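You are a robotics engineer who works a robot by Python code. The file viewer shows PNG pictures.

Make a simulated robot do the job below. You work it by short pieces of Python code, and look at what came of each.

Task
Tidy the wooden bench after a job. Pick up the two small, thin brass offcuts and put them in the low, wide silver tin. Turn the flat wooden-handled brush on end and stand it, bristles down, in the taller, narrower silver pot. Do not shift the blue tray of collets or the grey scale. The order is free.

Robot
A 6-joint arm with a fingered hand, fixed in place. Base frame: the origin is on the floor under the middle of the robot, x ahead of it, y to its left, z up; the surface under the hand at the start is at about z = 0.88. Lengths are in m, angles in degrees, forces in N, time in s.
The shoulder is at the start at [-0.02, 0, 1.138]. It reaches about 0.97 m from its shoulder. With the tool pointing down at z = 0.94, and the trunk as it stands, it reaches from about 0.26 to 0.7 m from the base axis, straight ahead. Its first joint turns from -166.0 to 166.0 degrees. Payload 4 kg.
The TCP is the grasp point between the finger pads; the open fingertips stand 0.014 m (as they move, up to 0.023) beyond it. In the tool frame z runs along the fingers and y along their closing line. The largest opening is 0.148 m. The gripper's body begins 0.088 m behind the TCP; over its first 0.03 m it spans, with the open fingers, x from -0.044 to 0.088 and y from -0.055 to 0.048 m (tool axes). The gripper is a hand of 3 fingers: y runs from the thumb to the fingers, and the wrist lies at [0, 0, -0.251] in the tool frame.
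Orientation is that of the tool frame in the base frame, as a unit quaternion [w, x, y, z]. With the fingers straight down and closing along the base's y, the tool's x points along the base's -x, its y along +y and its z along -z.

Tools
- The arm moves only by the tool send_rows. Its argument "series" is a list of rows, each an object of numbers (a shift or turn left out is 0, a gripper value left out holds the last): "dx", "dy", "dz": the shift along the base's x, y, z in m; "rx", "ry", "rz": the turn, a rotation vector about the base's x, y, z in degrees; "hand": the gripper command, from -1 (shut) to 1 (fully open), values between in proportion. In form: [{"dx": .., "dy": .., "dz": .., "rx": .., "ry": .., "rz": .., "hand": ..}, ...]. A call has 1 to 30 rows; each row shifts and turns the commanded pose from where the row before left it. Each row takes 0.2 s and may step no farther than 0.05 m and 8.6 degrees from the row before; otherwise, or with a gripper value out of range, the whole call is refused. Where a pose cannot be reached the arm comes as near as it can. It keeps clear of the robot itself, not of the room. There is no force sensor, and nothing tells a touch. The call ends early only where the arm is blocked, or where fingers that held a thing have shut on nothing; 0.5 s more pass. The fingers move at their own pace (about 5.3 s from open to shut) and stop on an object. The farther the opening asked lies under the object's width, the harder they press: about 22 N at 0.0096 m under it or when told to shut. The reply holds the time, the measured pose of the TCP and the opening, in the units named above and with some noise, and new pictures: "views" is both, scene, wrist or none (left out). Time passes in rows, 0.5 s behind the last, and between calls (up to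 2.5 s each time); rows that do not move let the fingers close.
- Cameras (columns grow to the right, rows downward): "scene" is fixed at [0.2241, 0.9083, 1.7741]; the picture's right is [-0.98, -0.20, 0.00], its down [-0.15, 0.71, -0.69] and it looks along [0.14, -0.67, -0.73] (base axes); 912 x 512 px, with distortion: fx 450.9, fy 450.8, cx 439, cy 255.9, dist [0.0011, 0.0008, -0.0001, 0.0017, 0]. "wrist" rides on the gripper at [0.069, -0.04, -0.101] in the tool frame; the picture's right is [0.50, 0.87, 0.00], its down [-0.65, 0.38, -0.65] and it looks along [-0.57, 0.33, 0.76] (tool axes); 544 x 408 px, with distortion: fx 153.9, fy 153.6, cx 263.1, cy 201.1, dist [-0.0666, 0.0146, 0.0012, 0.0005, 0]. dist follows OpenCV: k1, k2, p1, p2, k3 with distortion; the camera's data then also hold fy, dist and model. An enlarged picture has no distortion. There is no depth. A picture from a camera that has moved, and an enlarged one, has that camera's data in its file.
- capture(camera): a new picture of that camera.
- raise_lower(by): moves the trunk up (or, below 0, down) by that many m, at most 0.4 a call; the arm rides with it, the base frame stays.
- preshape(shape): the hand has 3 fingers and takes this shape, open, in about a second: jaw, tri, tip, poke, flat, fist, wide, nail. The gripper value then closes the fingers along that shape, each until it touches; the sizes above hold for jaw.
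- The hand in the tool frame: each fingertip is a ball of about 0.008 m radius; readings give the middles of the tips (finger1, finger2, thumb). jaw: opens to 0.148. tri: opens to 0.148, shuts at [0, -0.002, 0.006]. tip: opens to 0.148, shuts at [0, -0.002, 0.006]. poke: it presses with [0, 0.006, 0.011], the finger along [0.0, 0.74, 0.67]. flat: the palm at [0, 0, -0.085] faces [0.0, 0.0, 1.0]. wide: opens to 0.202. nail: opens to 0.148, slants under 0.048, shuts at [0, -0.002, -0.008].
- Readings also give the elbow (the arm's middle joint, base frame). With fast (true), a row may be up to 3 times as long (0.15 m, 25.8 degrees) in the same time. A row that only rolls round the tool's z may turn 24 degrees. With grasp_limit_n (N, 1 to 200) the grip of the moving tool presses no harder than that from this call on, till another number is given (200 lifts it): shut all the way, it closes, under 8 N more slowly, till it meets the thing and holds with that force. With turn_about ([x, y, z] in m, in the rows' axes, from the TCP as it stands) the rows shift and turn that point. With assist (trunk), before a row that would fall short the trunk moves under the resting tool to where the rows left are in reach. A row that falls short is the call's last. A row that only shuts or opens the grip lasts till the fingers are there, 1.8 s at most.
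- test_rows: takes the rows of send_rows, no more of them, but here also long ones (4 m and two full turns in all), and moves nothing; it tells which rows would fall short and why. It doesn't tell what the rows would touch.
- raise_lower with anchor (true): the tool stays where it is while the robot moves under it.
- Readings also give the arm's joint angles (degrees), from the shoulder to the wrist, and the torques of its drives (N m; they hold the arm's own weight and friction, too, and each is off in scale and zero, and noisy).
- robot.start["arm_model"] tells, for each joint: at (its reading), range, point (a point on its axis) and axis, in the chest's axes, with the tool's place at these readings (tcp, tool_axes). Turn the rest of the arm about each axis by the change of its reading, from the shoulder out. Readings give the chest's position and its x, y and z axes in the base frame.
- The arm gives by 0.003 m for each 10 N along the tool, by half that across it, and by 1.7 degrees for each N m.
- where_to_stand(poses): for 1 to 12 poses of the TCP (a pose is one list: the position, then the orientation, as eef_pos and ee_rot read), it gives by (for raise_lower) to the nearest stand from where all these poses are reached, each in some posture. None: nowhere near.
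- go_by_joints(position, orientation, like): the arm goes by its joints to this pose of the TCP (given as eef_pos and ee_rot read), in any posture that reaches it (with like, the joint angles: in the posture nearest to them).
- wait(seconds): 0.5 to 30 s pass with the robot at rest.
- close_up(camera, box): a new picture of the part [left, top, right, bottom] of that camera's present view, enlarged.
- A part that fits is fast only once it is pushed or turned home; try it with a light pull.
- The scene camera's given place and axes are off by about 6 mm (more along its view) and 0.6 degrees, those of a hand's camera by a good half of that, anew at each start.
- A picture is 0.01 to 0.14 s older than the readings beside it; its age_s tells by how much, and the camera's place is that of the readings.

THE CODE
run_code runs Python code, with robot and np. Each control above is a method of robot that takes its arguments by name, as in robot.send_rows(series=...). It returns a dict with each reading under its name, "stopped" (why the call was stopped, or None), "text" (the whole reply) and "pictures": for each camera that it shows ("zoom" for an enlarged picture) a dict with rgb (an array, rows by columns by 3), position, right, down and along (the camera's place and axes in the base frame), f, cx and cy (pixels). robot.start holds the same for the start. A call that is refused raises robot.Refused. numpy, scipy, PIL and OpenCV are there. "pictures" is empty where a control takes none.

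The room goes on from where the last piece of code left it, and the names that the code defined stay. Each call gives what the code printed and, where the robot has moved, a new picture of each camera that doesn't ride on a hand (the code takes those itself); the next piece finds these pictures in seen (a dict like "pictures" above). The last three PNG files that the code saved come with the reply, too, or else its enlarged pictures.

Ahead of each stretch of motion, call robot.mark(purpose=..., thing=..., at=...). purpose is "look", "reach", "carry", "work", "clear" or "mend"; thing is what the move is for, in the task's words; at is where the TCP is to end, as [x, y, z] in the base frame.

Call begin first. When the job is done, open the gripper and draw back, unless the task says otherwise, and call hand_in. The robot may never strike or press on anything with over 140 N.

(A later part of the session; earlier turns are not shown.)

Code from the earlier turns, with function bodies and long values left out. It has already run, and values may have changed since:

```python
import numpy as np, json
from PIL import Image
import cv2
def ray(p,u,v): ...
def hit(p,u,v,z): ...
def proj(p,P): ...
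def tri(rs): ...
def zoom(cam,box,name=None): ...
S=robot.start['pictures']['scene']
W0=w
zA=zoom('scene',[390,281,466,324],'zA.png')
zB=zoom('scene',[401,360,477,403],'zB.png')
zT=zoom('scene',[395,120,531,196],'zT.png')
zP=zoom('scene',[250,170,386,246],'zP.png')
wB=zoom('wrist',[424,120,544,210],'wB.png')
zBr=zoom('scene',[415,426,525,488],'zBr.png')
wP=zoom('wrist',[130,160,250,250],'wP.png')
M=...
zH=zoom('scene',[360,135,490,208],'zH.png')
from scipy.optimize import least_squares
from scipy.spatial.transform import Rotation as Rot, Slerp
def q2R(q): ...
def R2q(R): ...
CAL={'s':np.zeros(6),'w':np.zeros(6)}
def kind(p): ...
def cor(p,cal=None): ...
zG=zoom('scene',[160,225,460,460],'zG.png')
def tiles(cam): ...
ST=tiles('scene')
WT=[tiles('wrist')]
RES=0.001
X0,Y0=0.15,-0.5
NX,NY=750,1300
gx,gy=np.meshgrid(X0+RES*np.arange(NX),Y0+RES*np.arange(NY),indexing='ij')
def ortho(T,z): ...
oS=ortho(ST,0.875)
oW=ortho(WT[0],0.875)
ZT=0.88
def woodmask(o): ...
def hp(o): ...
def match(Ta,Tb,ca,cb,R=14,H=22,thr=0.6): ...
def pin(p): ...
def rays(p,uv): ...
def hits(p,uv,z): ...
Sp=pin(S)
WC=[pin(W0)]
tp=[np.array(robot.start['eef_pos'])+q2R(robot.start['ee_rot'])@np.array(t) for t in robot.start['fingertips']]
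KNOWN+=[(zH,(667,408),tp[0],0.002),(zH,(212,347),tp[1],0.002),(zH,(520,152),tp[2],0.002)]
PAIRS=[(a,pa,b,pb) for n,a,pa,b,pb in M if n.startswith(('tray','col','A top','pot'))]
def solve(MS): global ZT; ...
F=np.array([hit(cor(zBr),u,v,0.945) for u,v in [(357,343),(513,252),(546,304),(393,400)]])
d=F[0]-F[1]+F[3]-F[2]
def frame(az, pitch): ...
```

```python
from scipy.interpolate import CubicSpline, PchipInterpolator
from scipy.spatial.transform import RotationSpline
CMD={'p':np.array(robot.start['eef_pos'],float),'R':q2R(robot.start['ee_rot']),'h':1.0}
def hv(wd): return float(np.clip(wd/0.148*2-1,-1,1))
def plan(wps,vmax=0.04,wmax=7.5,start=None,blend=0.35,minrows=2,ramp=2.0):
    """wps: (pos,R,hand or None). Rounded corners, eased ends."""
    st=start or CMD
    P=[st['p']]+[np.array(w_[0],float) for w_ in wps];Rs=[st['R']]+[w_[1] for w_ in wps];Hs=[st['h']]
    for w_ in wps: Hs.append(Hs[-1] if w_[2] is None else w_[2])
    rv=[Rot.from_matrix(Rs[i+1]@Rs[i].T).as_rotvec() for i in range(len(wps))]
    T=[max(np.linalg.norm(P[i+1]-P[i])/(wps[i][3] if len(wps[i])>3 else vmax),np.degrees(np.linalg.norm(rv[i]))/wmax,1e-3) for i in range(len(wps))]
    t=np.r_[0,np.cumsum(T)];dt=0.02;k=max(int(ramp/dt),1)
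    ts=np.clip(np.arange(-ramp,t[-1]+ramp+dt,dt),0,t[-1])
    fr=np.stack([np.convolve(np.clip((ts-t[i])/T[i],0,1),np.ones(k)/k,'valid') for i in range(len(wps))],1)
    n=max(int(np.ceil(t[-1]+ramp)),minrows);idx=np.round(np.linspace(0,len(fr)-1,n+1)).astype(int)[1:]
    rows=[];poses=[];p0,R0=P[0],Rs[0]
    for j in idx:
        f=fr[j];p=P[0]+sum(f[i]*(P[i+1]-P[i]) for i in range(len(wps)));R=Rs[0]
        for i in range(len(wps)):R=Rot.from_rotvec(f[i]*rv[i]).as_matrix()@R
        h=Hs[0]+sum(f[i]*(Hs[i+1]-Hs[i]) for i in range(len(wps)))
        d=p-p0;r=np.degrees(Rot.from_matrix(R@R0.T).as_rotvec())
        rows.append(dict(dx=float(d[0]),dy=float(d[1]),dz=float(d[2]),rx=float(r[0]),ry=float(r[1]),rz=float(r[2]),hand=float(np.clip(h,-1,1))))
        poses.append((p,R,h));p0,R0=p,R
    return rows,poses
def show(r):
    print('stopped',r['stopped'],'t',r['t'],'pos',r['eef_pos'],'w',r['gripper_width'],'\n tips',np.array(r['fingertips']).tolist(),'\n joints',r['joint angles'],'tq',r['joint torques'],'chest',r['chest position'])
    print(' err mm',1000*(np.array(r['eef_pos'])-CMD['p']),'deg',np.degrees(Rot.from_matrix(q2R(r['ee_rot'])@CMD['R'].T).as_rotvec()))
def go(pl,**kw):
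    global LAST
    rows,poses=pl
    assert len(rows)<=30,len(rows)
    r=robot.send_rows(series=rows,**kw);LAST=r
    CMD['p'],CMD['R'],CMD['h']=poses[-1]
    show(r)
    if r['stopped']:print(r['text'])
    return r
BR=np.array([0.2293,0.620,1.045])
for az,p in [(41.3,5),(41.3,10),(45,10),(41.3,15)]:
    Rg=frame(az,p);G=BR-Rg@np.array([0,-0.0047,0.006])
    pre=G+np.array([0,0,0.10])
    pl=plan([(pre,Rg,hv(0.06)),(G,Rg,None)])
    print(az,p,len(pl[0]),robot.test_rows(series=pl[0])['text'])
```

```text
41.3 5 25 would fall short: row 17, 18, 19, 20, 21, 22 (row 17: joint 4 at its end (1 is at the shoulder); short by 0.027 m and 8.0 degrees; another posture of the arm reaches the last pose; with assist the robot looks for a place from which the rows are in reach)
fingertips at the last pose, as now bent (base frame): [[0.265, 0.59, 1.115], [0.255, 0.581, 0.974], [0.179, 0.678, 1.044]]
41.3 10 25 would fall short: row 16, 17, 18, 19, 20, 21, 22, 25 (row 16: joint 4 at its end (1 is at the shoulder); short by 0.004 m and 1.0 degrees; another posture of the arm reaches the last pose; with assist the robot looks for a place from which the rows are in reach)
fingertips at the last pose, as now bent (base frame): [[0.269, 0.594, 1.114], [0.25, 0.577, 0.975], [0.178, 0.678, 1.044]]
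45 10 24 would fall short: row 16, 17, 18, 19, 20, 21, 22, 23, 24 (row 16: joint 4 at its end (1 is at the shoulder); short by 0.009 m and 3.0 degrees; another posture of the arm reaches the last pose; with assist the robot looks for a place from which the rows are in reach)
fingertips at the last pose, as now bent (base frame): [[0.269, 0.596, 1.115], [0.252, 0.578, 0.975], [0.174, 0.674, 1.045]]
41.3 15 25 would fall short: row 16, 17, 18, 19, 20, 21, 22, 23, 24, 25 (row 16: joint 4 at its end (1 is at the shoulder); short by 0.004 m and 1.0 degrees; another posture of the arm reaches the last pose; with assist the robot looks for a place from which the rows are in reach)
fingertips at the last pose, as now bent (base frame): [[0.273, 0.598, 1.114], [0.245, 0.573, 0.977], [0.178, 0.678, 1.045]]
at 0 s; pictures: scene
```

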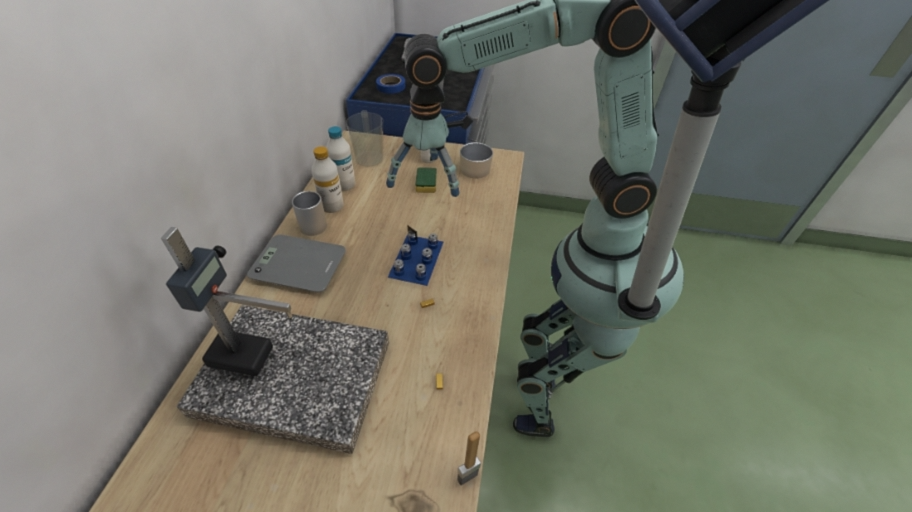

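```python
AM=robot.start['arm_model']
CH={'p':np.array(robot.start['chest position']),'R':np.array(robot.start['chest axes']).T}
def fk(q,all=False):
    R=np.eye(3);t=np.zeros(3);pts=[]
    for i in range(7):
        a=np.array(AM['axis'][i]);p=np.array(AM['point'][i]);pts.append(CH['p']+CH['R']@(R@p+t))
        if i==2:continue
        Ri=Rot.from_rotvec(a/np.linalg.norm(a)*np.radians(q[i]-AM['at'][i])).as_matrix()
        t=R@(p-Ri@p)+t;R=R@Ri
    P=CH['p']+CH['R']@(R@np.array(AM['tcp'])+t);Rt=CH['R']@R@np.array(AM['tool_axes']).T
    return (P,Rt,np.array(pts)) if all else (P,Rt)
def ik(P,R,q0):
    def f(x):
        p,r=fk(np.insert(x,2,0));return np.r_[(p-P)*5,Rot.from_matrix(r@R.T).as_rotvec()]
    s=least_squares(f,np.delete(np.array(q0,float),2));return np.round(np.insert(s.x,2,0),1),round(float(np.linalg.norm(s.fun)),4)
print(fk(AM['at']))
POT=np.array([0.7817,0.031,1.047])
for p in (5,10,15):
    Rg=frame(41.3,p);G=BR-Rg@np.array([0,-0.0047,0.006])
    for P,R,q0 in [(G+[0,0,.1],Rg,[-80,20,0,120,-40,-60,130]),(G,Rg,[-80,20,0,120,-40,-60,130]),(POT+[0,0,.13],frame(-12,p),[-5,20,0,110,-10,-40,100]),(POT,frame(-12,p),[-5,20,0,110,-10,-40,100])]:
        q,e=ik(P,R,q0);print(p,q,e,fk(q,True)[2][[3,5]].tolist())
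```

```text
(array([0.4171, 0.121 , 1.185 ]), array([[-1.    ,  0.    ,  0.0006],
       [ 0.    ,  1.    ,  0.    ],
       [-0.0006,  0.    , -1.    ]]))
5 [-82.7  31.1   0.  114.7  46.9 -65.2  61.3] 0.0 [[0.04292908800810125, 0.22377224533061077, 1.433375986642642], [0.04016002098781377, 0.44765464767287283, 1.1673899068714213]]
5 [-81.2  44.    0.  113.8  42.2 -73.3  70.8] 0.0 [[0.05122112411421686, 0.2836978146913504, 1.3739250834266645], [0.04028422630517827, 0.44754298236531964, 1.0674686556476725]]
5 [ -8.7  34.8   0.   88.8  33.  -40.2  64.4] 0.0 [[0.2530364727910426, 0.036628883155050834, 1.39302514672472], [0.5373678313358508, 0.08332789534967273, 1.1984593452115673]]
5 [ -8.4  48.    0.   88.5  26.4 -51.4  73.6] 0.0 [[0.30345061692213887, 0.0439436072089025, 1.3230838942914616], [0.5376818263479324, 0.08270735420477347, 1.0690884511401793]]
10 [-82.8  28.7   0.  113.8  51.2 -58.8  57.1] 0.0 [[0.04203533127941673, 0.21112311874084924, 1.4427479506318146], [0.04232067130170448, 0.4497872896490416, 1.1899262818392407]]
10 [-81.3  41.2   0.  113.9  44.9 -66.7  68.1] 0.0 [[0.05052156889972626, 0.2717068731917302, 1.3878596401220624], [0.042402957099358256, 0.44964487197928665, 1.089275530232011]]
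10 [ -8.6  33.3   0.   87.4  39.2 -33.5  58.4] 0.0 [[0.24642139382836353, 0.03507557462685661, 1.4001723033655633], [0.5402474915594981, 0.08238389648003465, 1.2204239525480578]]
10 [ -8.4  45.9   0.   88.4  29.4 -44.6  70.8] 0.0 [[0.2965494233840639, 0.04272454515985231, 1.3349644192501344], [0.5402818686068908, 0.0827161347505893, 1.0902688193044594]]
15 [-82.7  26.7   0.  112.5  56.5 -52.7  51.8] 0.0 [[0.04187727128252688, 0.20021164399691957, 1.4500701193649856], [0.046043247430620195, 0.4527598437664215, 1.2111529980047935]]
15 [-81.2  38.5   0.  113.5  48.1 -60.   64.7] 0.0 [[0.050609957848579586, 0.2593850283052324, 1.4006215487791565], [0.046410733123499075, 0.45291176257536697, 1.1118137082119346]]
15 [ -8.5  32.2   0.   85.3  48.5 -27.1  49.2] 0.0 [[0.24146637839496582, 0.03383096075487832, 1.405298071544186], [0.5448901774705185, 0.08169644635663127, 1.2424341644730974]]
15 [ -8.2  44.1   0.   87.6  33.5 -37.7  66.8] 0.0 [[0.29043801103950706, 0.040638974129794836, 1.3449205446936752], [0.5450767214481641, 0.08102616415805748, 1.1116631185896444]]
at 0 s; pictures: none, as the robot has not moved
```

```python
Rg=frame(41.3,8);G=BR-Rg@np.array([0,-0.0047,0.006])
pre=G+np.array([0,0,0.135])
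q1,e=ik(pre,Rg,[-80,20,0,120,40,-60,60]);print(q1,e)
tips=np.array(robot.start['fingertips'])
for s in np.linspace(0,1,11):
    P,R,pts=fk(np.array(AM['at'])*(1-s)+q1*s,True)
    T=P+tips@R.T
    print(round(s,1),P,'low tip',T[T[:,2].argmin()])
print(robot.where_to_stand(poses=[list(pre)+R2q(Rg),list(G)+R2q(Rg),list(G+[0,0,.06])+R2q(Rg)])['text'])
print('gauge arm tip',[hit(cor(zG),412,180,z) for z in (1.0,1.05,1.1)], 'top',[hit(cor(zG),150,15,z) for z in (1.15,1.2,1.25)], 'foot',hit(cor(zG),285,270,0.96))
```

```text
[-83.3  25.7   0.  113.3  52.1 -58.6  54.3] 0.0
0.0 [0.4171 0.121  1.185 ] low tip [0.4182 0.0389 1.1786]
0.1 [0.4361 0.2098 1.1644] low tip [0.4267 0.1305 1.1442]
0.2 [0.4412 0.2978 1.1529] low tip [0.4209 0.2263 1.1175]
0.3 [0.4344 0.3799 1.149 ] low tip [0.4029 0.3216 1.1001]
0.4 [0.4182 0.4524 1.1504] low tip [0.376  0.4122 1.0923]
0.5 [0.395  0.5128 1.1549] low tip [0.3435 0.4938 1.0935]
0.6 [0.3669 0.5597 1.1605] low tip [0.3086 0.5632 1.1024]
0.7 [0.3354 0.5929 1.166 ] low tip [0.274  0.6176 1.117 ]
0.8 [0.3015 0.6123 1.171 ] low tip [0.3463 0.5625 1.1245]
0.9 [0.2656 0.6185 1.1758] low tip [0.299  0.5749 1.1155]
1.0 [0.2278 0.6125 1.1814] low tip [0.2517 0.5798 1.1107]
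by: None
gauge arm tip [array([0.6576, 0.3986, 1.    ]), array([0.63  , 0.4316, 1.05  ]), array([0.6025, 0.4646, 1.1   ])] top [array([0.8914, 0.3714, 1.15  ]), array([0.8385, 0.4145, 1.2   ]), array([0.7857, 0.4576, 1.25  ])] foot [0.7518 0.4974 0.96  ]
at 0 s; pictures: scene
```

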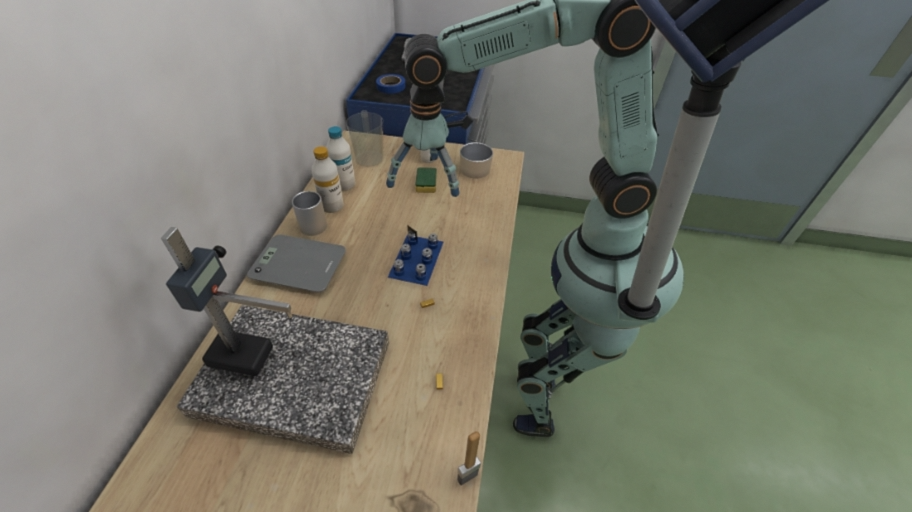

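```python
for az in (41.3,46,52):
    for p in (5,8,12,16):
        Rg=frame(az,p);G=BR-Rg@np.array([0,-0.0047,0.006]);o=[]
        for dz in (0,.03,.06,.1,.135):
            o.append((robot.where_to_stand(poses=[list(G+[0,0,dz])+R2q(Rg)])['text'][4:],float(ik(G+[0,0,dz],Rg,q1)[0][0])))
        print(az,p,o)
```

```text
41.3 5 [('0.0', -81.2), ('0.0', -81.6), ('None', -82.1), ('None', -82.7), ('None', -83.2)]
41.3 8 [('0.0', -81.3), ('0.0', -81.7), ('None', -82.2), ('None', -82.8), ('None', -83.3)]
41.3 12 [('0.0', -81.3), ('None', -81.7), ('None', -82.2), ('None', -82.8), ('None', -83.3)]
41.3 16 [('0.0', -81.2), ('None', -81.6), ('None', -82.1), ('None', -82.7), ('None', -83.2)]
46 5 [('0.0', -79.0), ('0.0', -79.5), ('0.0', -79.9), ('0.0', -80.5), ('0.0', -81.1)]
46 8 [('0.0', -79.1), ('0.0', -79.6), ('0.0', -80.0), ('0.0', -80.6), ('0.0', -81.2)]
46 12 [('0.0', -79.2), ('0.0', -79.6), ('0.0', -80.1), ('0.0', -80.7), ('None', -81.2)]
46 16 [('0.0', -79.1), ('0.0', -79.6), ('0.0', -80.0), ('0.0', -80.6), ('None', -81.1)]
52 5 [('0.0', -75.9), ('0.0', -76.4), ('0.0', -76.8), ('0.0', -77.5), ('0.0', -78.0)]
52 8 [('0.0', -76.0), ('0.0', -76.5), ('0.0', -77.0), ('0.0', -77.6), ('None', -78.1)]
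52 12 [('0.0', -76.1), ('0.0', -76.6), ('0.0', -77.1), ('0.0', -77.7), ('None', -78.2)]
52 16 [('0.0', -76.2), ('0.0', -76.6), ('0.0', -77.1), ('0.0', -77.7), ('None', -78.2)]
at 0 s; pictures: scene
```

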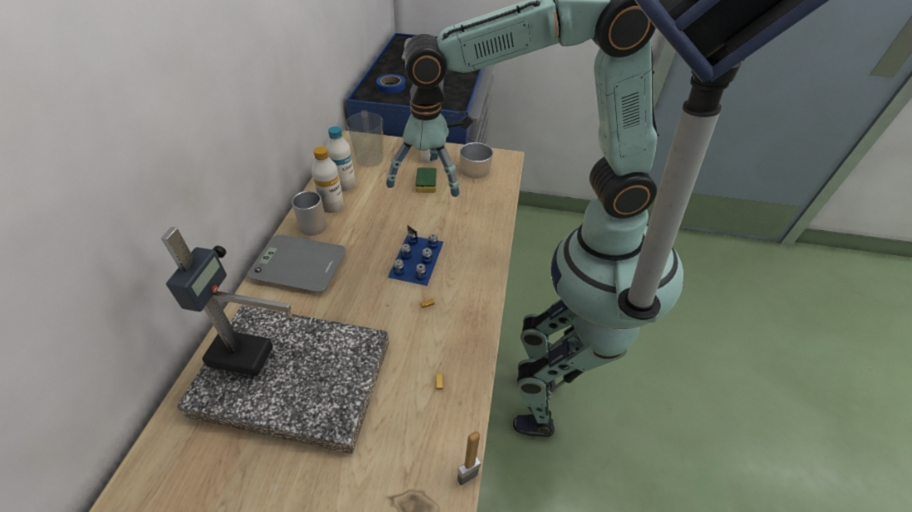

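```python
Rg=frame(44,5);G=BR-Rg@np.array([0,-0.0047,0.006])
Rp=frame(46,5);pre=G+np.array([0.003,0.003,0.13])
q1,e=ik(pre,Rp,q1);print(q1,e)
robot.mark(purpose='reach',thing='flat wooden-handled brush',at=[float(x) for x in G])
r=robot.go_by_joints(position=[float(x) for x in pre],orientation=R2q(Rp),like=[float(x) for x in q1])
CMD['p'],CMD['R']=pre,Rp;LAST=r;show(r)
W1=robot.capture(camera='wrist')['pictures']['wrist']
Image.fromarray(W1['rgb']).resize((1088,816),Image.LANCZOS).save('w1.png')
print(proj(cor(W1),[[.2293,.62,1.075],[.2293,.62,.947],[.2293,.62,.883]]))
```

```text
[-80.7  26.4   0.  115.9  41.6 -59.7  61.2] 0.0
stopped None t 3.2 pos [0.2305, 0.616, 1.1742] w 0.1479 
 tips [[0.0716, 0.041, 0.0057], [-0.0706, 0.0404, 0.0062], [-0.001, -0.0821, 0.0064]] 
 joints [-80.9, 26.5, 0.0, 116.0, 41.7, -59.9, 61.4] tq [-2.04, -16.35, 0.13, -5.77, -0.46, -1.09, 0.0] chest [-0.051, -0.0004, 1.1415]
 err mm [-0.7653  0.533  -1.3229] deg [0.1173 0.159  0.0051]
[[219.6552 242.7036]
 [197.6224 272.0197]
 [191.1482 280.6582]]
at 3 s; pictures: scene, w1.png
```

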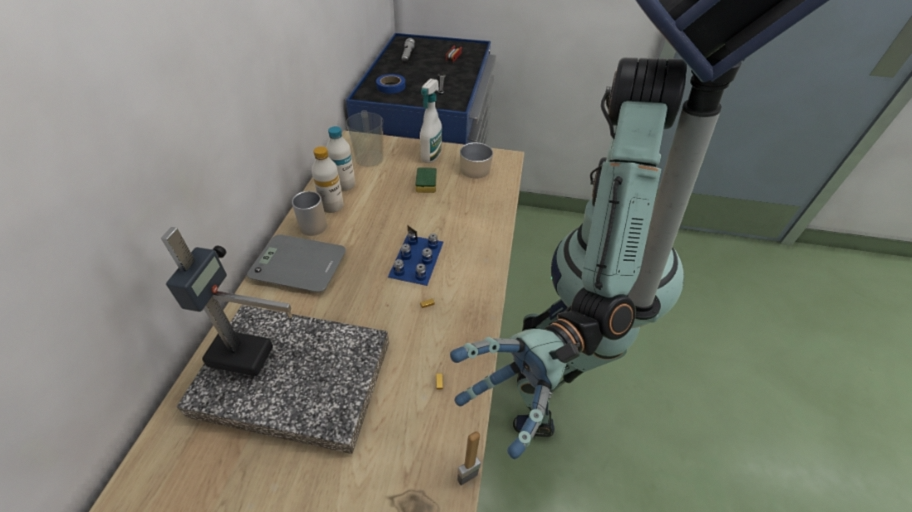

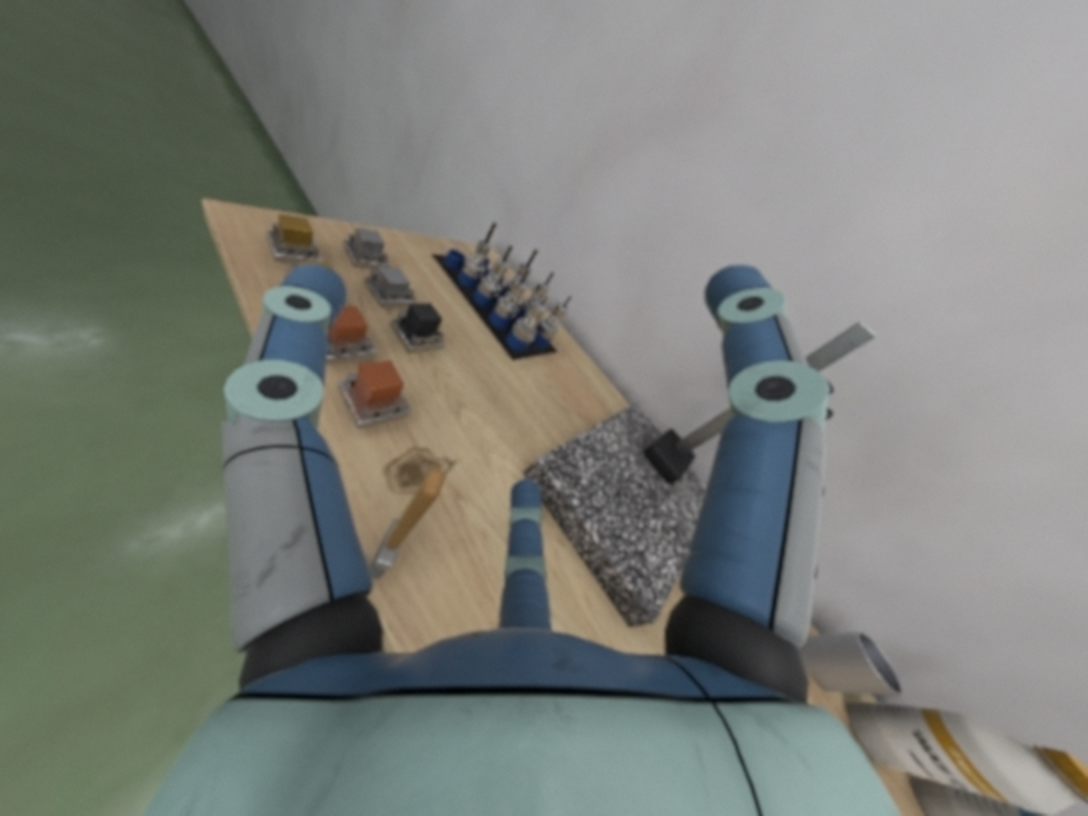

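```python
ST1=tiles('scene');WT.append(tiles('wrist'));WC.append(pin(W1))
MS=[match(ST1,WT[0],Sp,WC[0],R=8),match(ST,WT[1],Sp,WC[1],R=12,thr=0.55),match(WT[0],WT[1],WC[0],WC[1],R=14,thr=0.55)]
solve(MS)
wB1=zoom('wrist',[160,215,260,290],'wB1.png')
zH1=zoom('scene',[400,335,640,470],'zH1.png')
def tipsw(r): return np.array(r['eef_pos'])+np.array(r['fingertips'])@q2R(r['ee_rot']).T
print(proj(cor(zH1),tipsw(LAST)))
for n,pa,pb in [('f1',(357,343),(201,235)),('f2',(513,252),(248,173)),('f3',(545,304),(277,168)),('b1',(350,446),(101,186))]:
    print(n,tri([ray(cor(zBr),*pa),ray(cor(wB),*pb)]))
print(proj(cor(wB1),[[.2293,.62,1.075],[.2293,.62,.947],[.2293,.62,.883]]))
zSp=zoom('scene',[350,72,546,182],'zSp.png')
```

```text
n [214, 61, 19] x [-0.0074  0.0024 -0.0079  0.0095  0.0073 -0.0055  0.0012 -0.0013  0.0023
 -0.0045  0.0014 -0.0036  0.8811] 
sd [0.0017 0.0012 0.0046 0.0008 0.0015 0.001  0.0016 0.0008 0.0013 0.0005
 0.0007 0.0012 0.0027] med 0.09894410371602547
[[213.1165  88.5881]
 [225.7482 256.5676]
 [427.7575 451.0403]]
f1 (array([0.247 , 0.6316, 0.9461]), [0.0003859757800455839, 0.0003859757800455341])
f2 (array([0.2179, 0.6058, 0.9452]), [0.0003772704154242534, 0.00037727041542431785])
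f3 (array([0.2093, 0.6152, 0.9455]), [0.00011428358699713728, 0.00011428358699725997])
b1 (array([0.2461, 0.6321, 0.8826]), [0.0003020678002362263, 0.00030206780023625155])
[[333.7267 143.3343]
 [213.8701 302.4716]
 [177.444  350.8356]]
at 3 s; pictures: wB1.png, zH1.png, zSp.png
```

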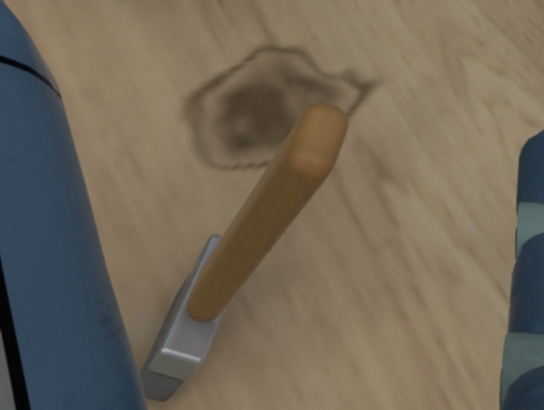

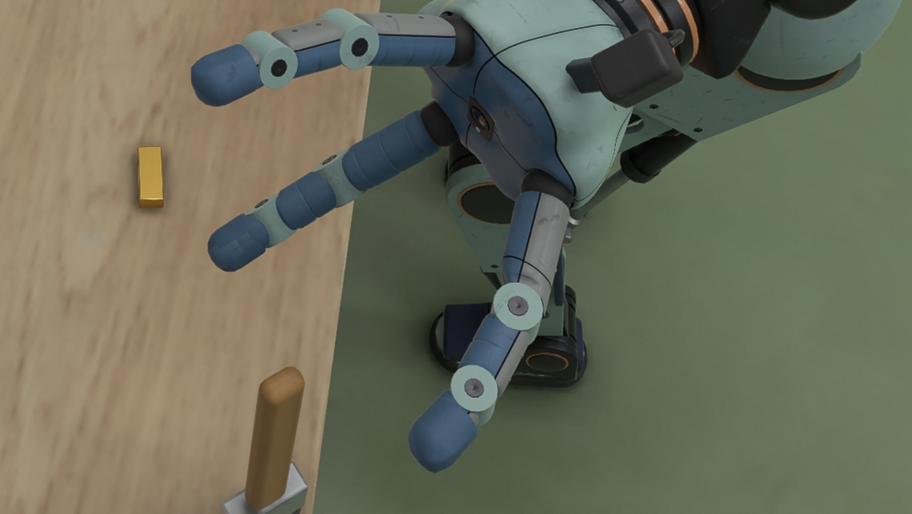

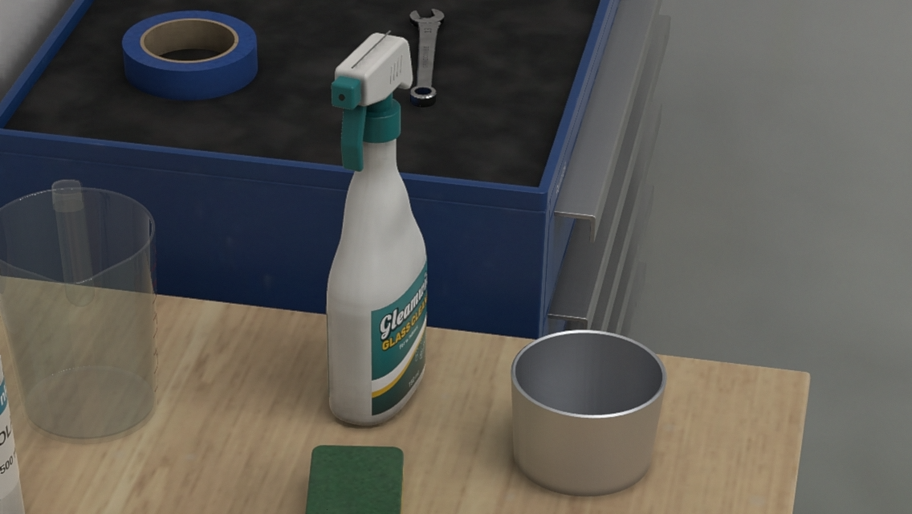

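```python
KNOWN+=[(zH1,(213,85),tipsw(LAST)[0],0.0015),(zH1,(226,253),tipsw(LAST)[1],0.0015),(zH1,(430,450),tipsw(LAST)[2],0.0015)]
solve(MS)
print('top',tri([ray(cor(zBr),490,80),ray(cor(wB1),319,135)]))
print('f2',tri([ray(cor(zBr),513,252),ray(cor(wB),248,173),ray(cor(wB1),204,361)]))
print('f3',tri([ray(cor(zBr),545,304),ray(cor(wB),277,168),ray(cor(wB1),160,351)]))
print('f4',tri([ray(cor(zBr),393,400),ray(cor(wB1),212,234)]))
F=np.array([hit(cor(zBr),u,v,0.9455) for u,v in [(357,343),(513,252),(546,304),(393,400)]]);print(F.mean(0))
BR=np.array([*F.mean(0)[:2],1.043])
Rg=frame(43.5,5);G=BR-Rg@np.array([0,-0.0047,0.005])
pl=plan([(G+[0,0,.03],Rg,hv(0.055),0.02),(G,Rg,hv(0.05),0.012)])
print(len(pl[0]),robot.test_rows(series=pl[0])['text'])
```

```text
n [214, 61, 19] x [-0.0078  0.0028 -0.009   0.0095  0.0074 -0.0053  0.0008 -0.0015  0.0025
 -0.0045  0.0013 -0.0034  0.8801] 
sd [0.0013 0.0009 0.0023 0.0008 0.0014 0.0009 0.0009 0.0005 0.001  0.0005
 0.0007 0.0011 0.0013] med 0.09946288807549664
top (array([0.2282, 0.6241, 1.0731]), [0.00032080593127610285, 0.00032080593127628966])
f2 (array([0.2185, 0.6061, 0.9448]), [0.0009748063257018853, 0.00017413776272883806, 0.0010333349136102182])
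f3 (array([0.2095, 0.6159, 0.9447]), [0.00022069687799777555, 9.849309519926154e-05, 0.00024276348188576288])
f4 (array([0.2384, 0.642 , 0.9457]), [0.0003677373438763362, 0.00036773734387608096])
[0.2281 0.6244 0.9455]
10 every row is in reach
fingertips at the last pose, as now bent (base frame): [[0.265, 0.596, 1.114], [0.256, 0.588, 0.972], [0.175, 0.681, 1.043]]
at 3 s; pictures: scene
```

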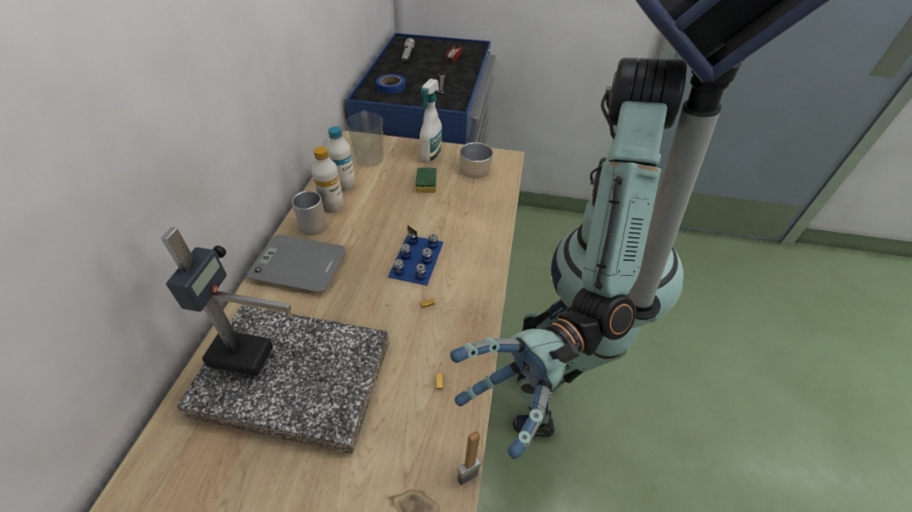

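```python
BR=np.array([0.2282,0.6242,1.041])
Rg=frame(43,5);G=BR-Rg@np.array([0,-0.0047,0.008])
rows,poses=plan([(G+[0,0,.03],Rg,None,0.016),(G,Rg,None,0.01)])
for x in rows:x['hand']=hv(0.052)
poses[-1]=(poses[-1][0],poses[-1][1],hv(0.052))
print(len(rows),robot.test_rows(series=rows)['text'])
robot.mark(purpose='reach',thing='flat wooden-handled brush',at=[float(x) for x in G])
r=go((rows,poses))
def wshot(name='w.png'):
    W=robot.capture(camera='wrist')['pictures']['wrist']
    Image.fromarray(W['rgb']).resize((1088,816),Image.LANCZOS).save(name);return W
W2=wshot()
zH2=zoom('scene',[400,385,600,498],'zH2.png')
```

```text
12 every row is in reach
fingertips at the last pose, as now bent (base frame): [[0.263, 0.594, 1.112], [0.254, 0.585, 0.97], [0.174, 0.68, 1.041]]
stopped None t 6.0 pos [0.2264, 0.6152, 1.0419] w 0.0515 
 tips [[0.0285, 0.0174, 0.0063], [-0.0296, 0.0166, 0.0066], [0.0004, -0.034, 0.006]] 
 joints [-80.8, 44.6, 0.0, 114.0, 40.1, -73.5, 72.0] tq [-3.03, -19.74, 0.1, -3.56, -0.32, -1.12, 0.08] chest [-0.0509, -0.0004, 1.1415]
 err mm [ 0.8232 -0.1274  0.2028] deg [ 0.2028  0.0439 -0.1582]
at 6 s; pictures: scene, w.png, zH2.png
```

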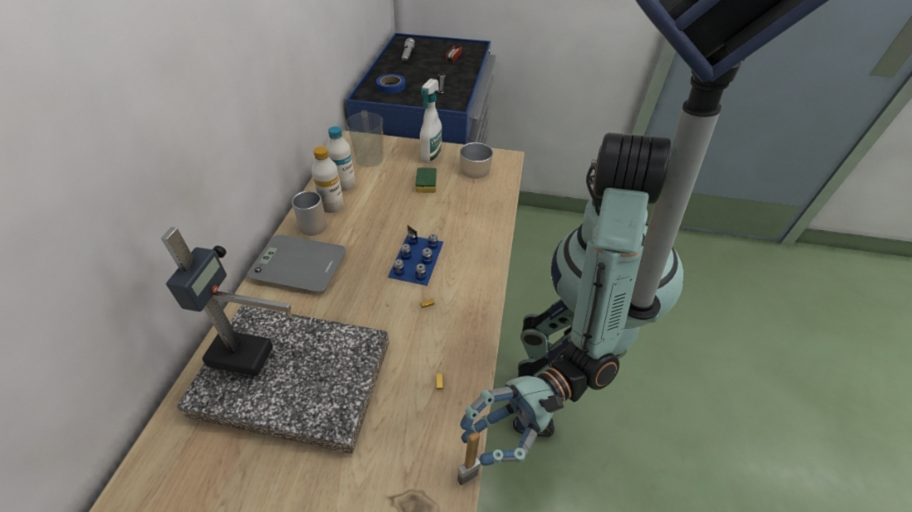

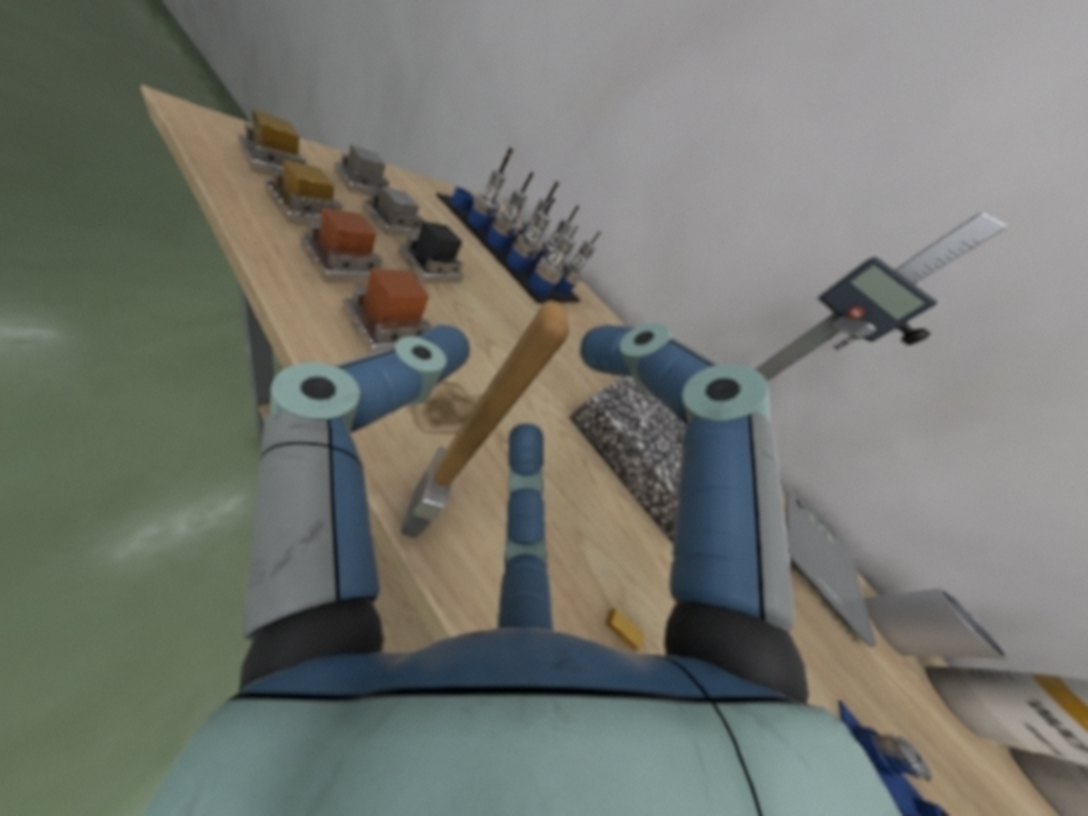

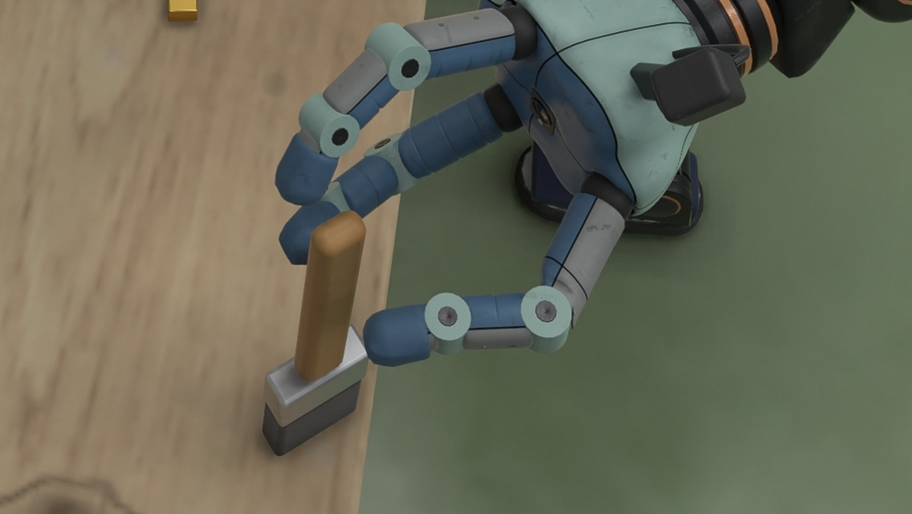

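```python
wB2=zoom('wrist',[185,140,345,275])
def overlay(p,pts,name,rad=None):
    im=p['rgb'].copy();c=cor(p)
    for P,uv in zip(np.atleast_2d(pts),proj(c,pts)):
        cv2.drawMarker(im,(int(round(uv[0])),int(round(uv[1]))),(255,0,0),cv2.MARKER_CROSS,7,1)
        if rad: cv2.circle(im,(int(round(uv[0])),int(round(uv[1]))),int(rad*c['f']/((P-c['position'])@c['along'])),(255,255,0),1)
    Image.fromarray(im).resize((im.shape[1]*3//2,im.shape[0]*3//2),Image.LANCZOS).save(name)
pts=np.vstack([tipsw(LAST),[[.2282,.6242,z] for z in(1.073,1.041,.945,.88)]])
overlay(wB2,pts,'o1.png',0.008);overlay(zH2,pts,'o2.png',0.008)
Rm=q2R(LAST['ee_rot']);print((pts[3:]-LAST['eef_pos'])@Rm)
```

```text
[[ 0.0316 -0.0055  0.0048]
 [-0.0003 -0.0054  0.0075]
 [-0.0959 -0.0051  0.0157]
 [-0.1607 -0.0049  0.0212]]
at 6 s; pictures: o1.png, o2.png
```

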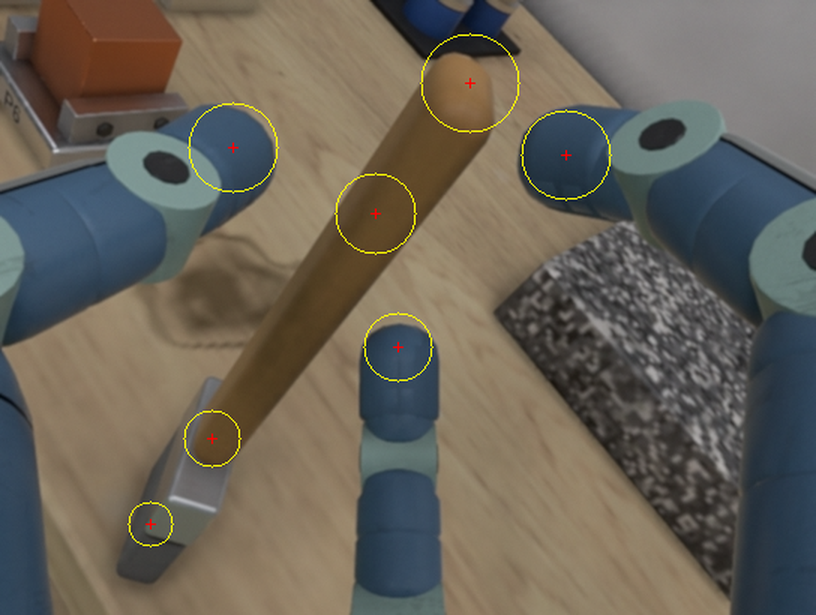

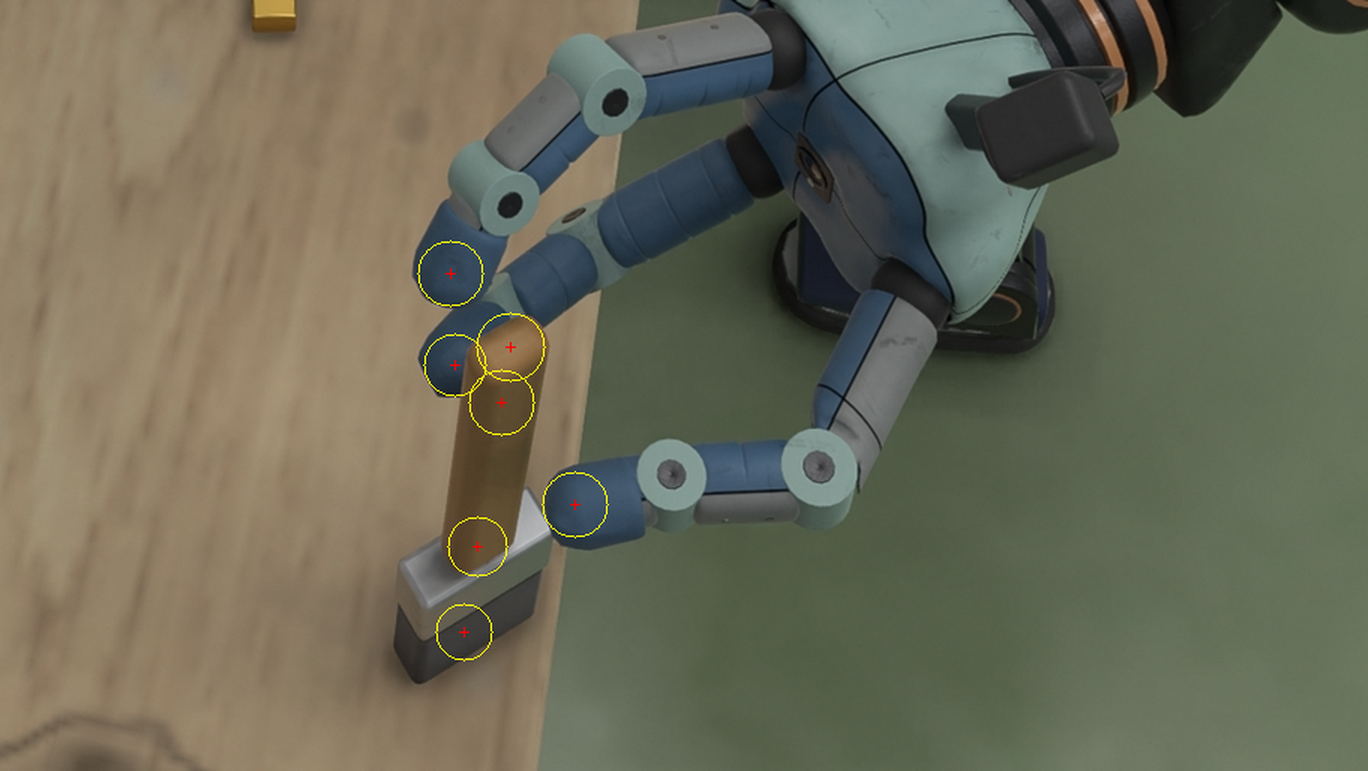

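```python
G2=CMD['p']+Rg@np.array([0,-0.001,0.0015])
rows,poses=plan([(G2,Rg,None)],ramp=1.0)
rows+= [dict(hand=-1.0)]
for x in rows:x['hand']=-1.0
poses[-1]=(G2,Rg,-1.0)
robot.mark(purpose='reach',thing='flat wooden-handled brush',at=[float(x) for x in G2])
r=go((rows,poses),grasp_limit_n=12)
wB3=zoom('wrist',[185,140,345,275]);zH3=zoom('scene',[400,385,600,498])
pts=np.vstack([tipsw(LAST),[[.2282,.6242,z] for z in(1.073,1.041,.945,.88)]])
overlay(wB3,pts,'o1.png');overlay(zH3,pts,'o2.png')
```

```text
stopped None t 8.7 pos [0.2262, 0.6174, 1.0421] w 0.0151 
 tips [[0.0056, 0.0069, 0.0039], [-0.0071, 0.0067, 0.0034], [0.0001, -0.0161, 0.0063]] 
 joints [-80.9, 44.7, 0.0, 113.7, 40.2, -73.3, 71.8] tq [-2.7, -19.44, 0.57, -4.22, -0.37, -1.06, 0.02] chest [-0.051, -0.0005, 1.1415]
 err mm [0.2123 0.3221 0.5335] deg [ 0.2336 -0.0348 -0.1864]
at 9 s; pictures: scene, o1.png, o2.png
```

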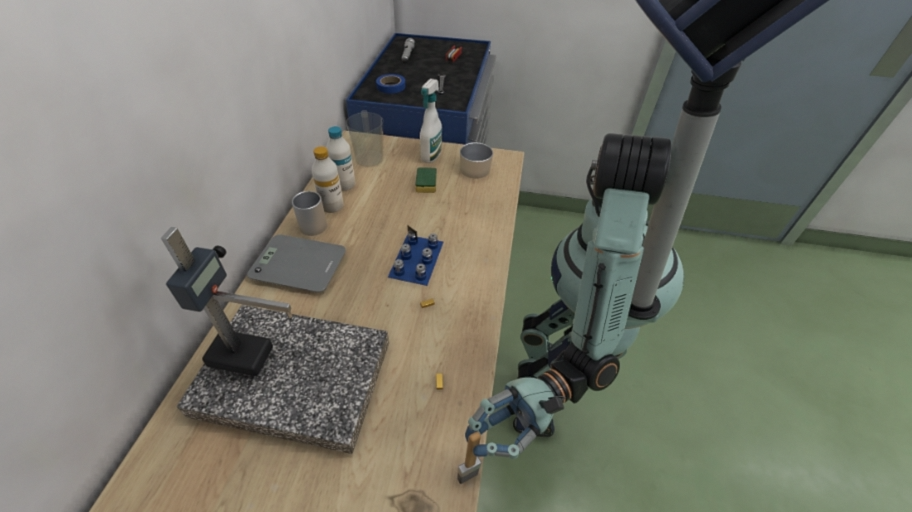

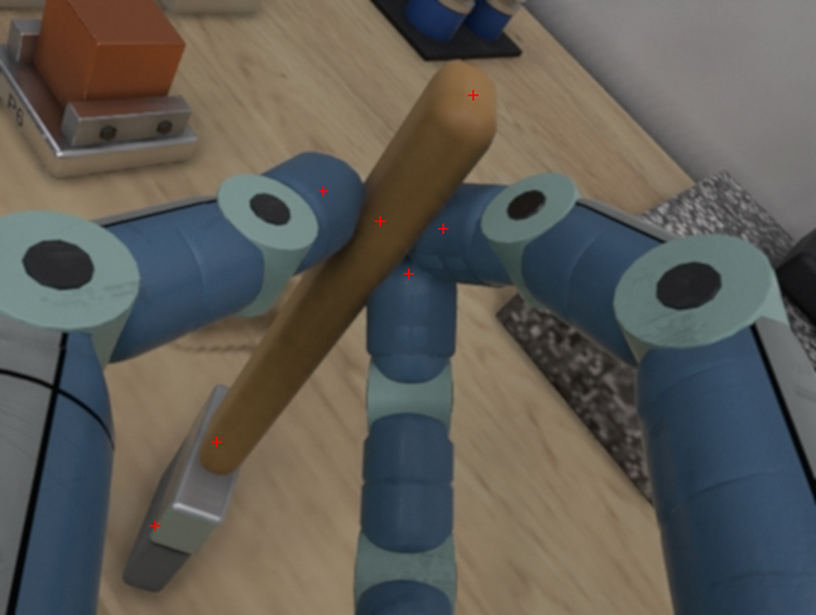

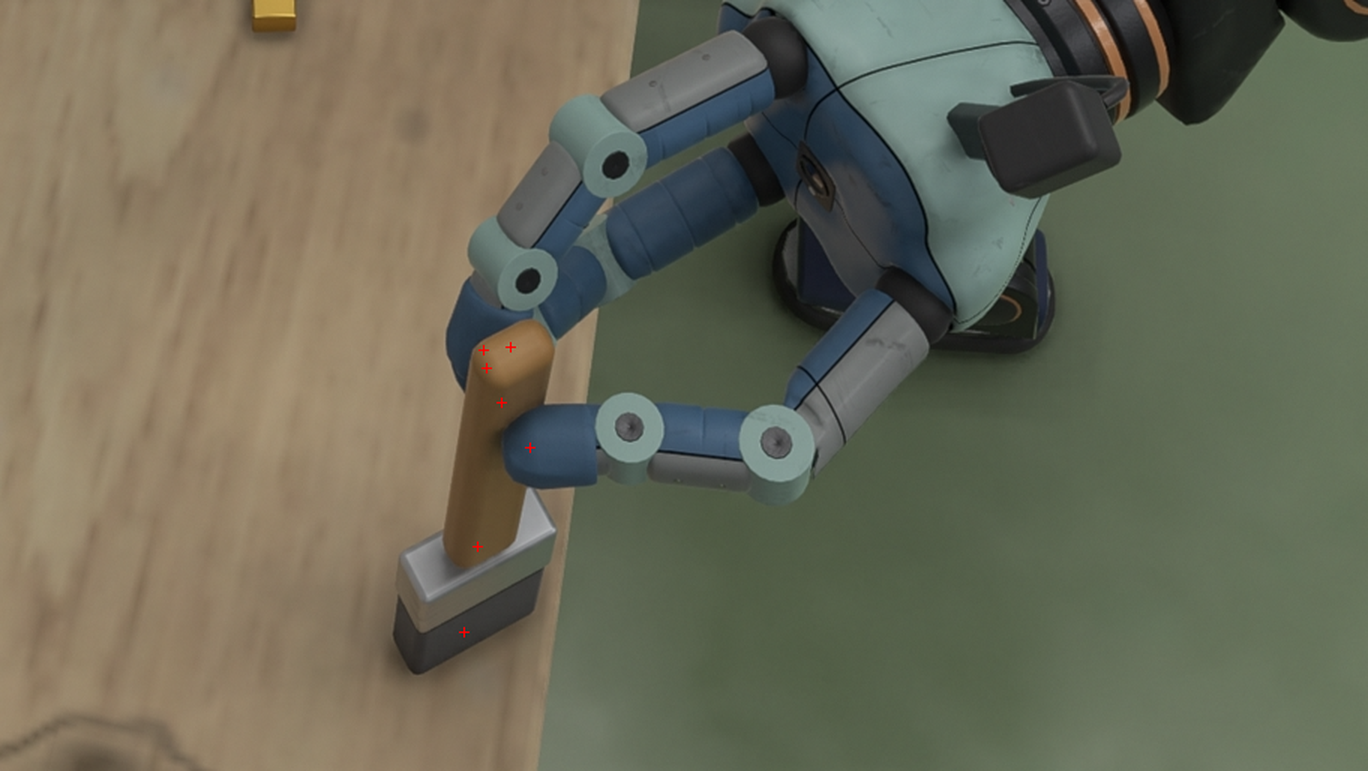

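```python
print('scriber',tri([ray(cor(zG),413,202),ray(cor(W2),837/2,346/2)]))
print('pot',tri([ray(cor(zP),378,204),ray(cor(wP),224,279)]))
POT=tri([ray(cor(zP),378,204),ray(cor(wP),224,279)])[0]
Rq=frame(-18,5);off=np.array([0,-0.0047,0.004])
Q=np.array([POT[0],POT[1],1.172])-Rq@off
pl=plan([(CMD['p']+[0.012,-0.002,0.045],frame(44,5),None,0.014),([0.33,0.56,1.15],frame(36,5),None,0.03),([0.53,0.32,1.165],frame(8,5),None,0.036),(Q,Rq,None,0.036)],ramp=2.0)
print(len(pl[0]));print(robot.test_rows(series=pl[0][:30])['text'])
```

```text
scriber (array([0.5805, 0.502 , 1.123 ]), [0.0017085547195879922, 0.0017085547195879473])
pot (array([0.7845, 0.0296, 0.9785]), [9.349032016901767e-05, 9.349032016924721e-05])
29
every row is in reach
fingertips at the last pose, as now bent (base frame): [[0.782, 0.019, 1.178], [0.78, 0.02, 1.165], [0.79, 0.04, 1.172]]
at 9 s; pictures: scene
```

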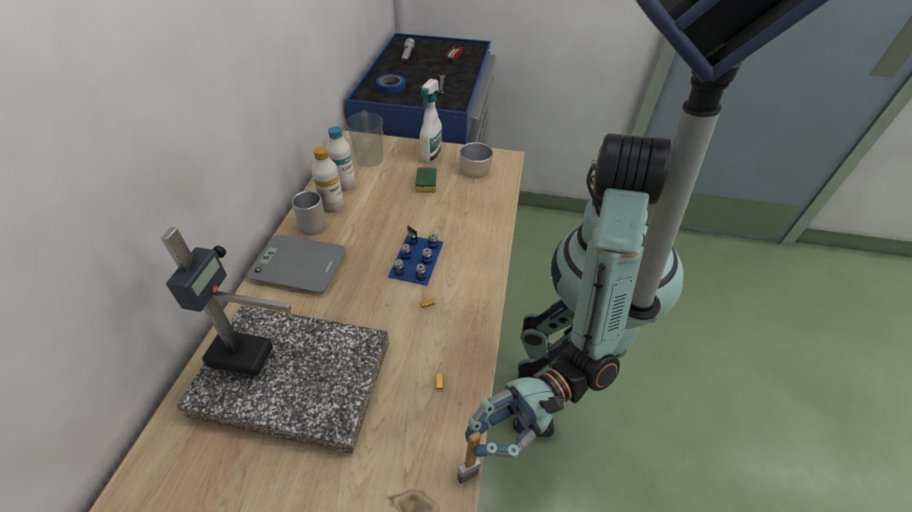

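```python
robot.mark(purpose='carry',thing='flat wooden-handled brush',at=[float(Q[0]),float(Q[1]),1.046])
r=go(pl)
W4=wshot()
wB4=zoom('wrist',[160,140,340,300]);zH4=zoom('scene',[200,100,440,245])
pts=np.vstack([tipsw(LAST),[POT,[POT[0],POT[1],.883]]])
overlay(wB4,pts,'o1.png');overlay(zH4,pts,'o2.png')
```

```text
stopped None t 14.9 pos [0.78, 0.0264, 1.1723] w 0.0151 
 tips [[0.0055, 0.007, 0.003], [-0.0071, 0.0067, 0.0034], [0.0001, -0.0161, 0.0063]] 
 joints [-10.5, 36.1, 0.0, 87.0, 43.7, -43.5, 56.6] tq [-0.89, -22.51, 0.45, -6.51, -0.48, -1.04, 0.08] chest [-0.051, -0.0005, 1.1415]
 err mm [ 0.7743  0.0782 -0.0486] deg [-0.0133  0.2519  0.0123]
at 15 s; pictures: scene, w.png, o1.png, o2.png
```

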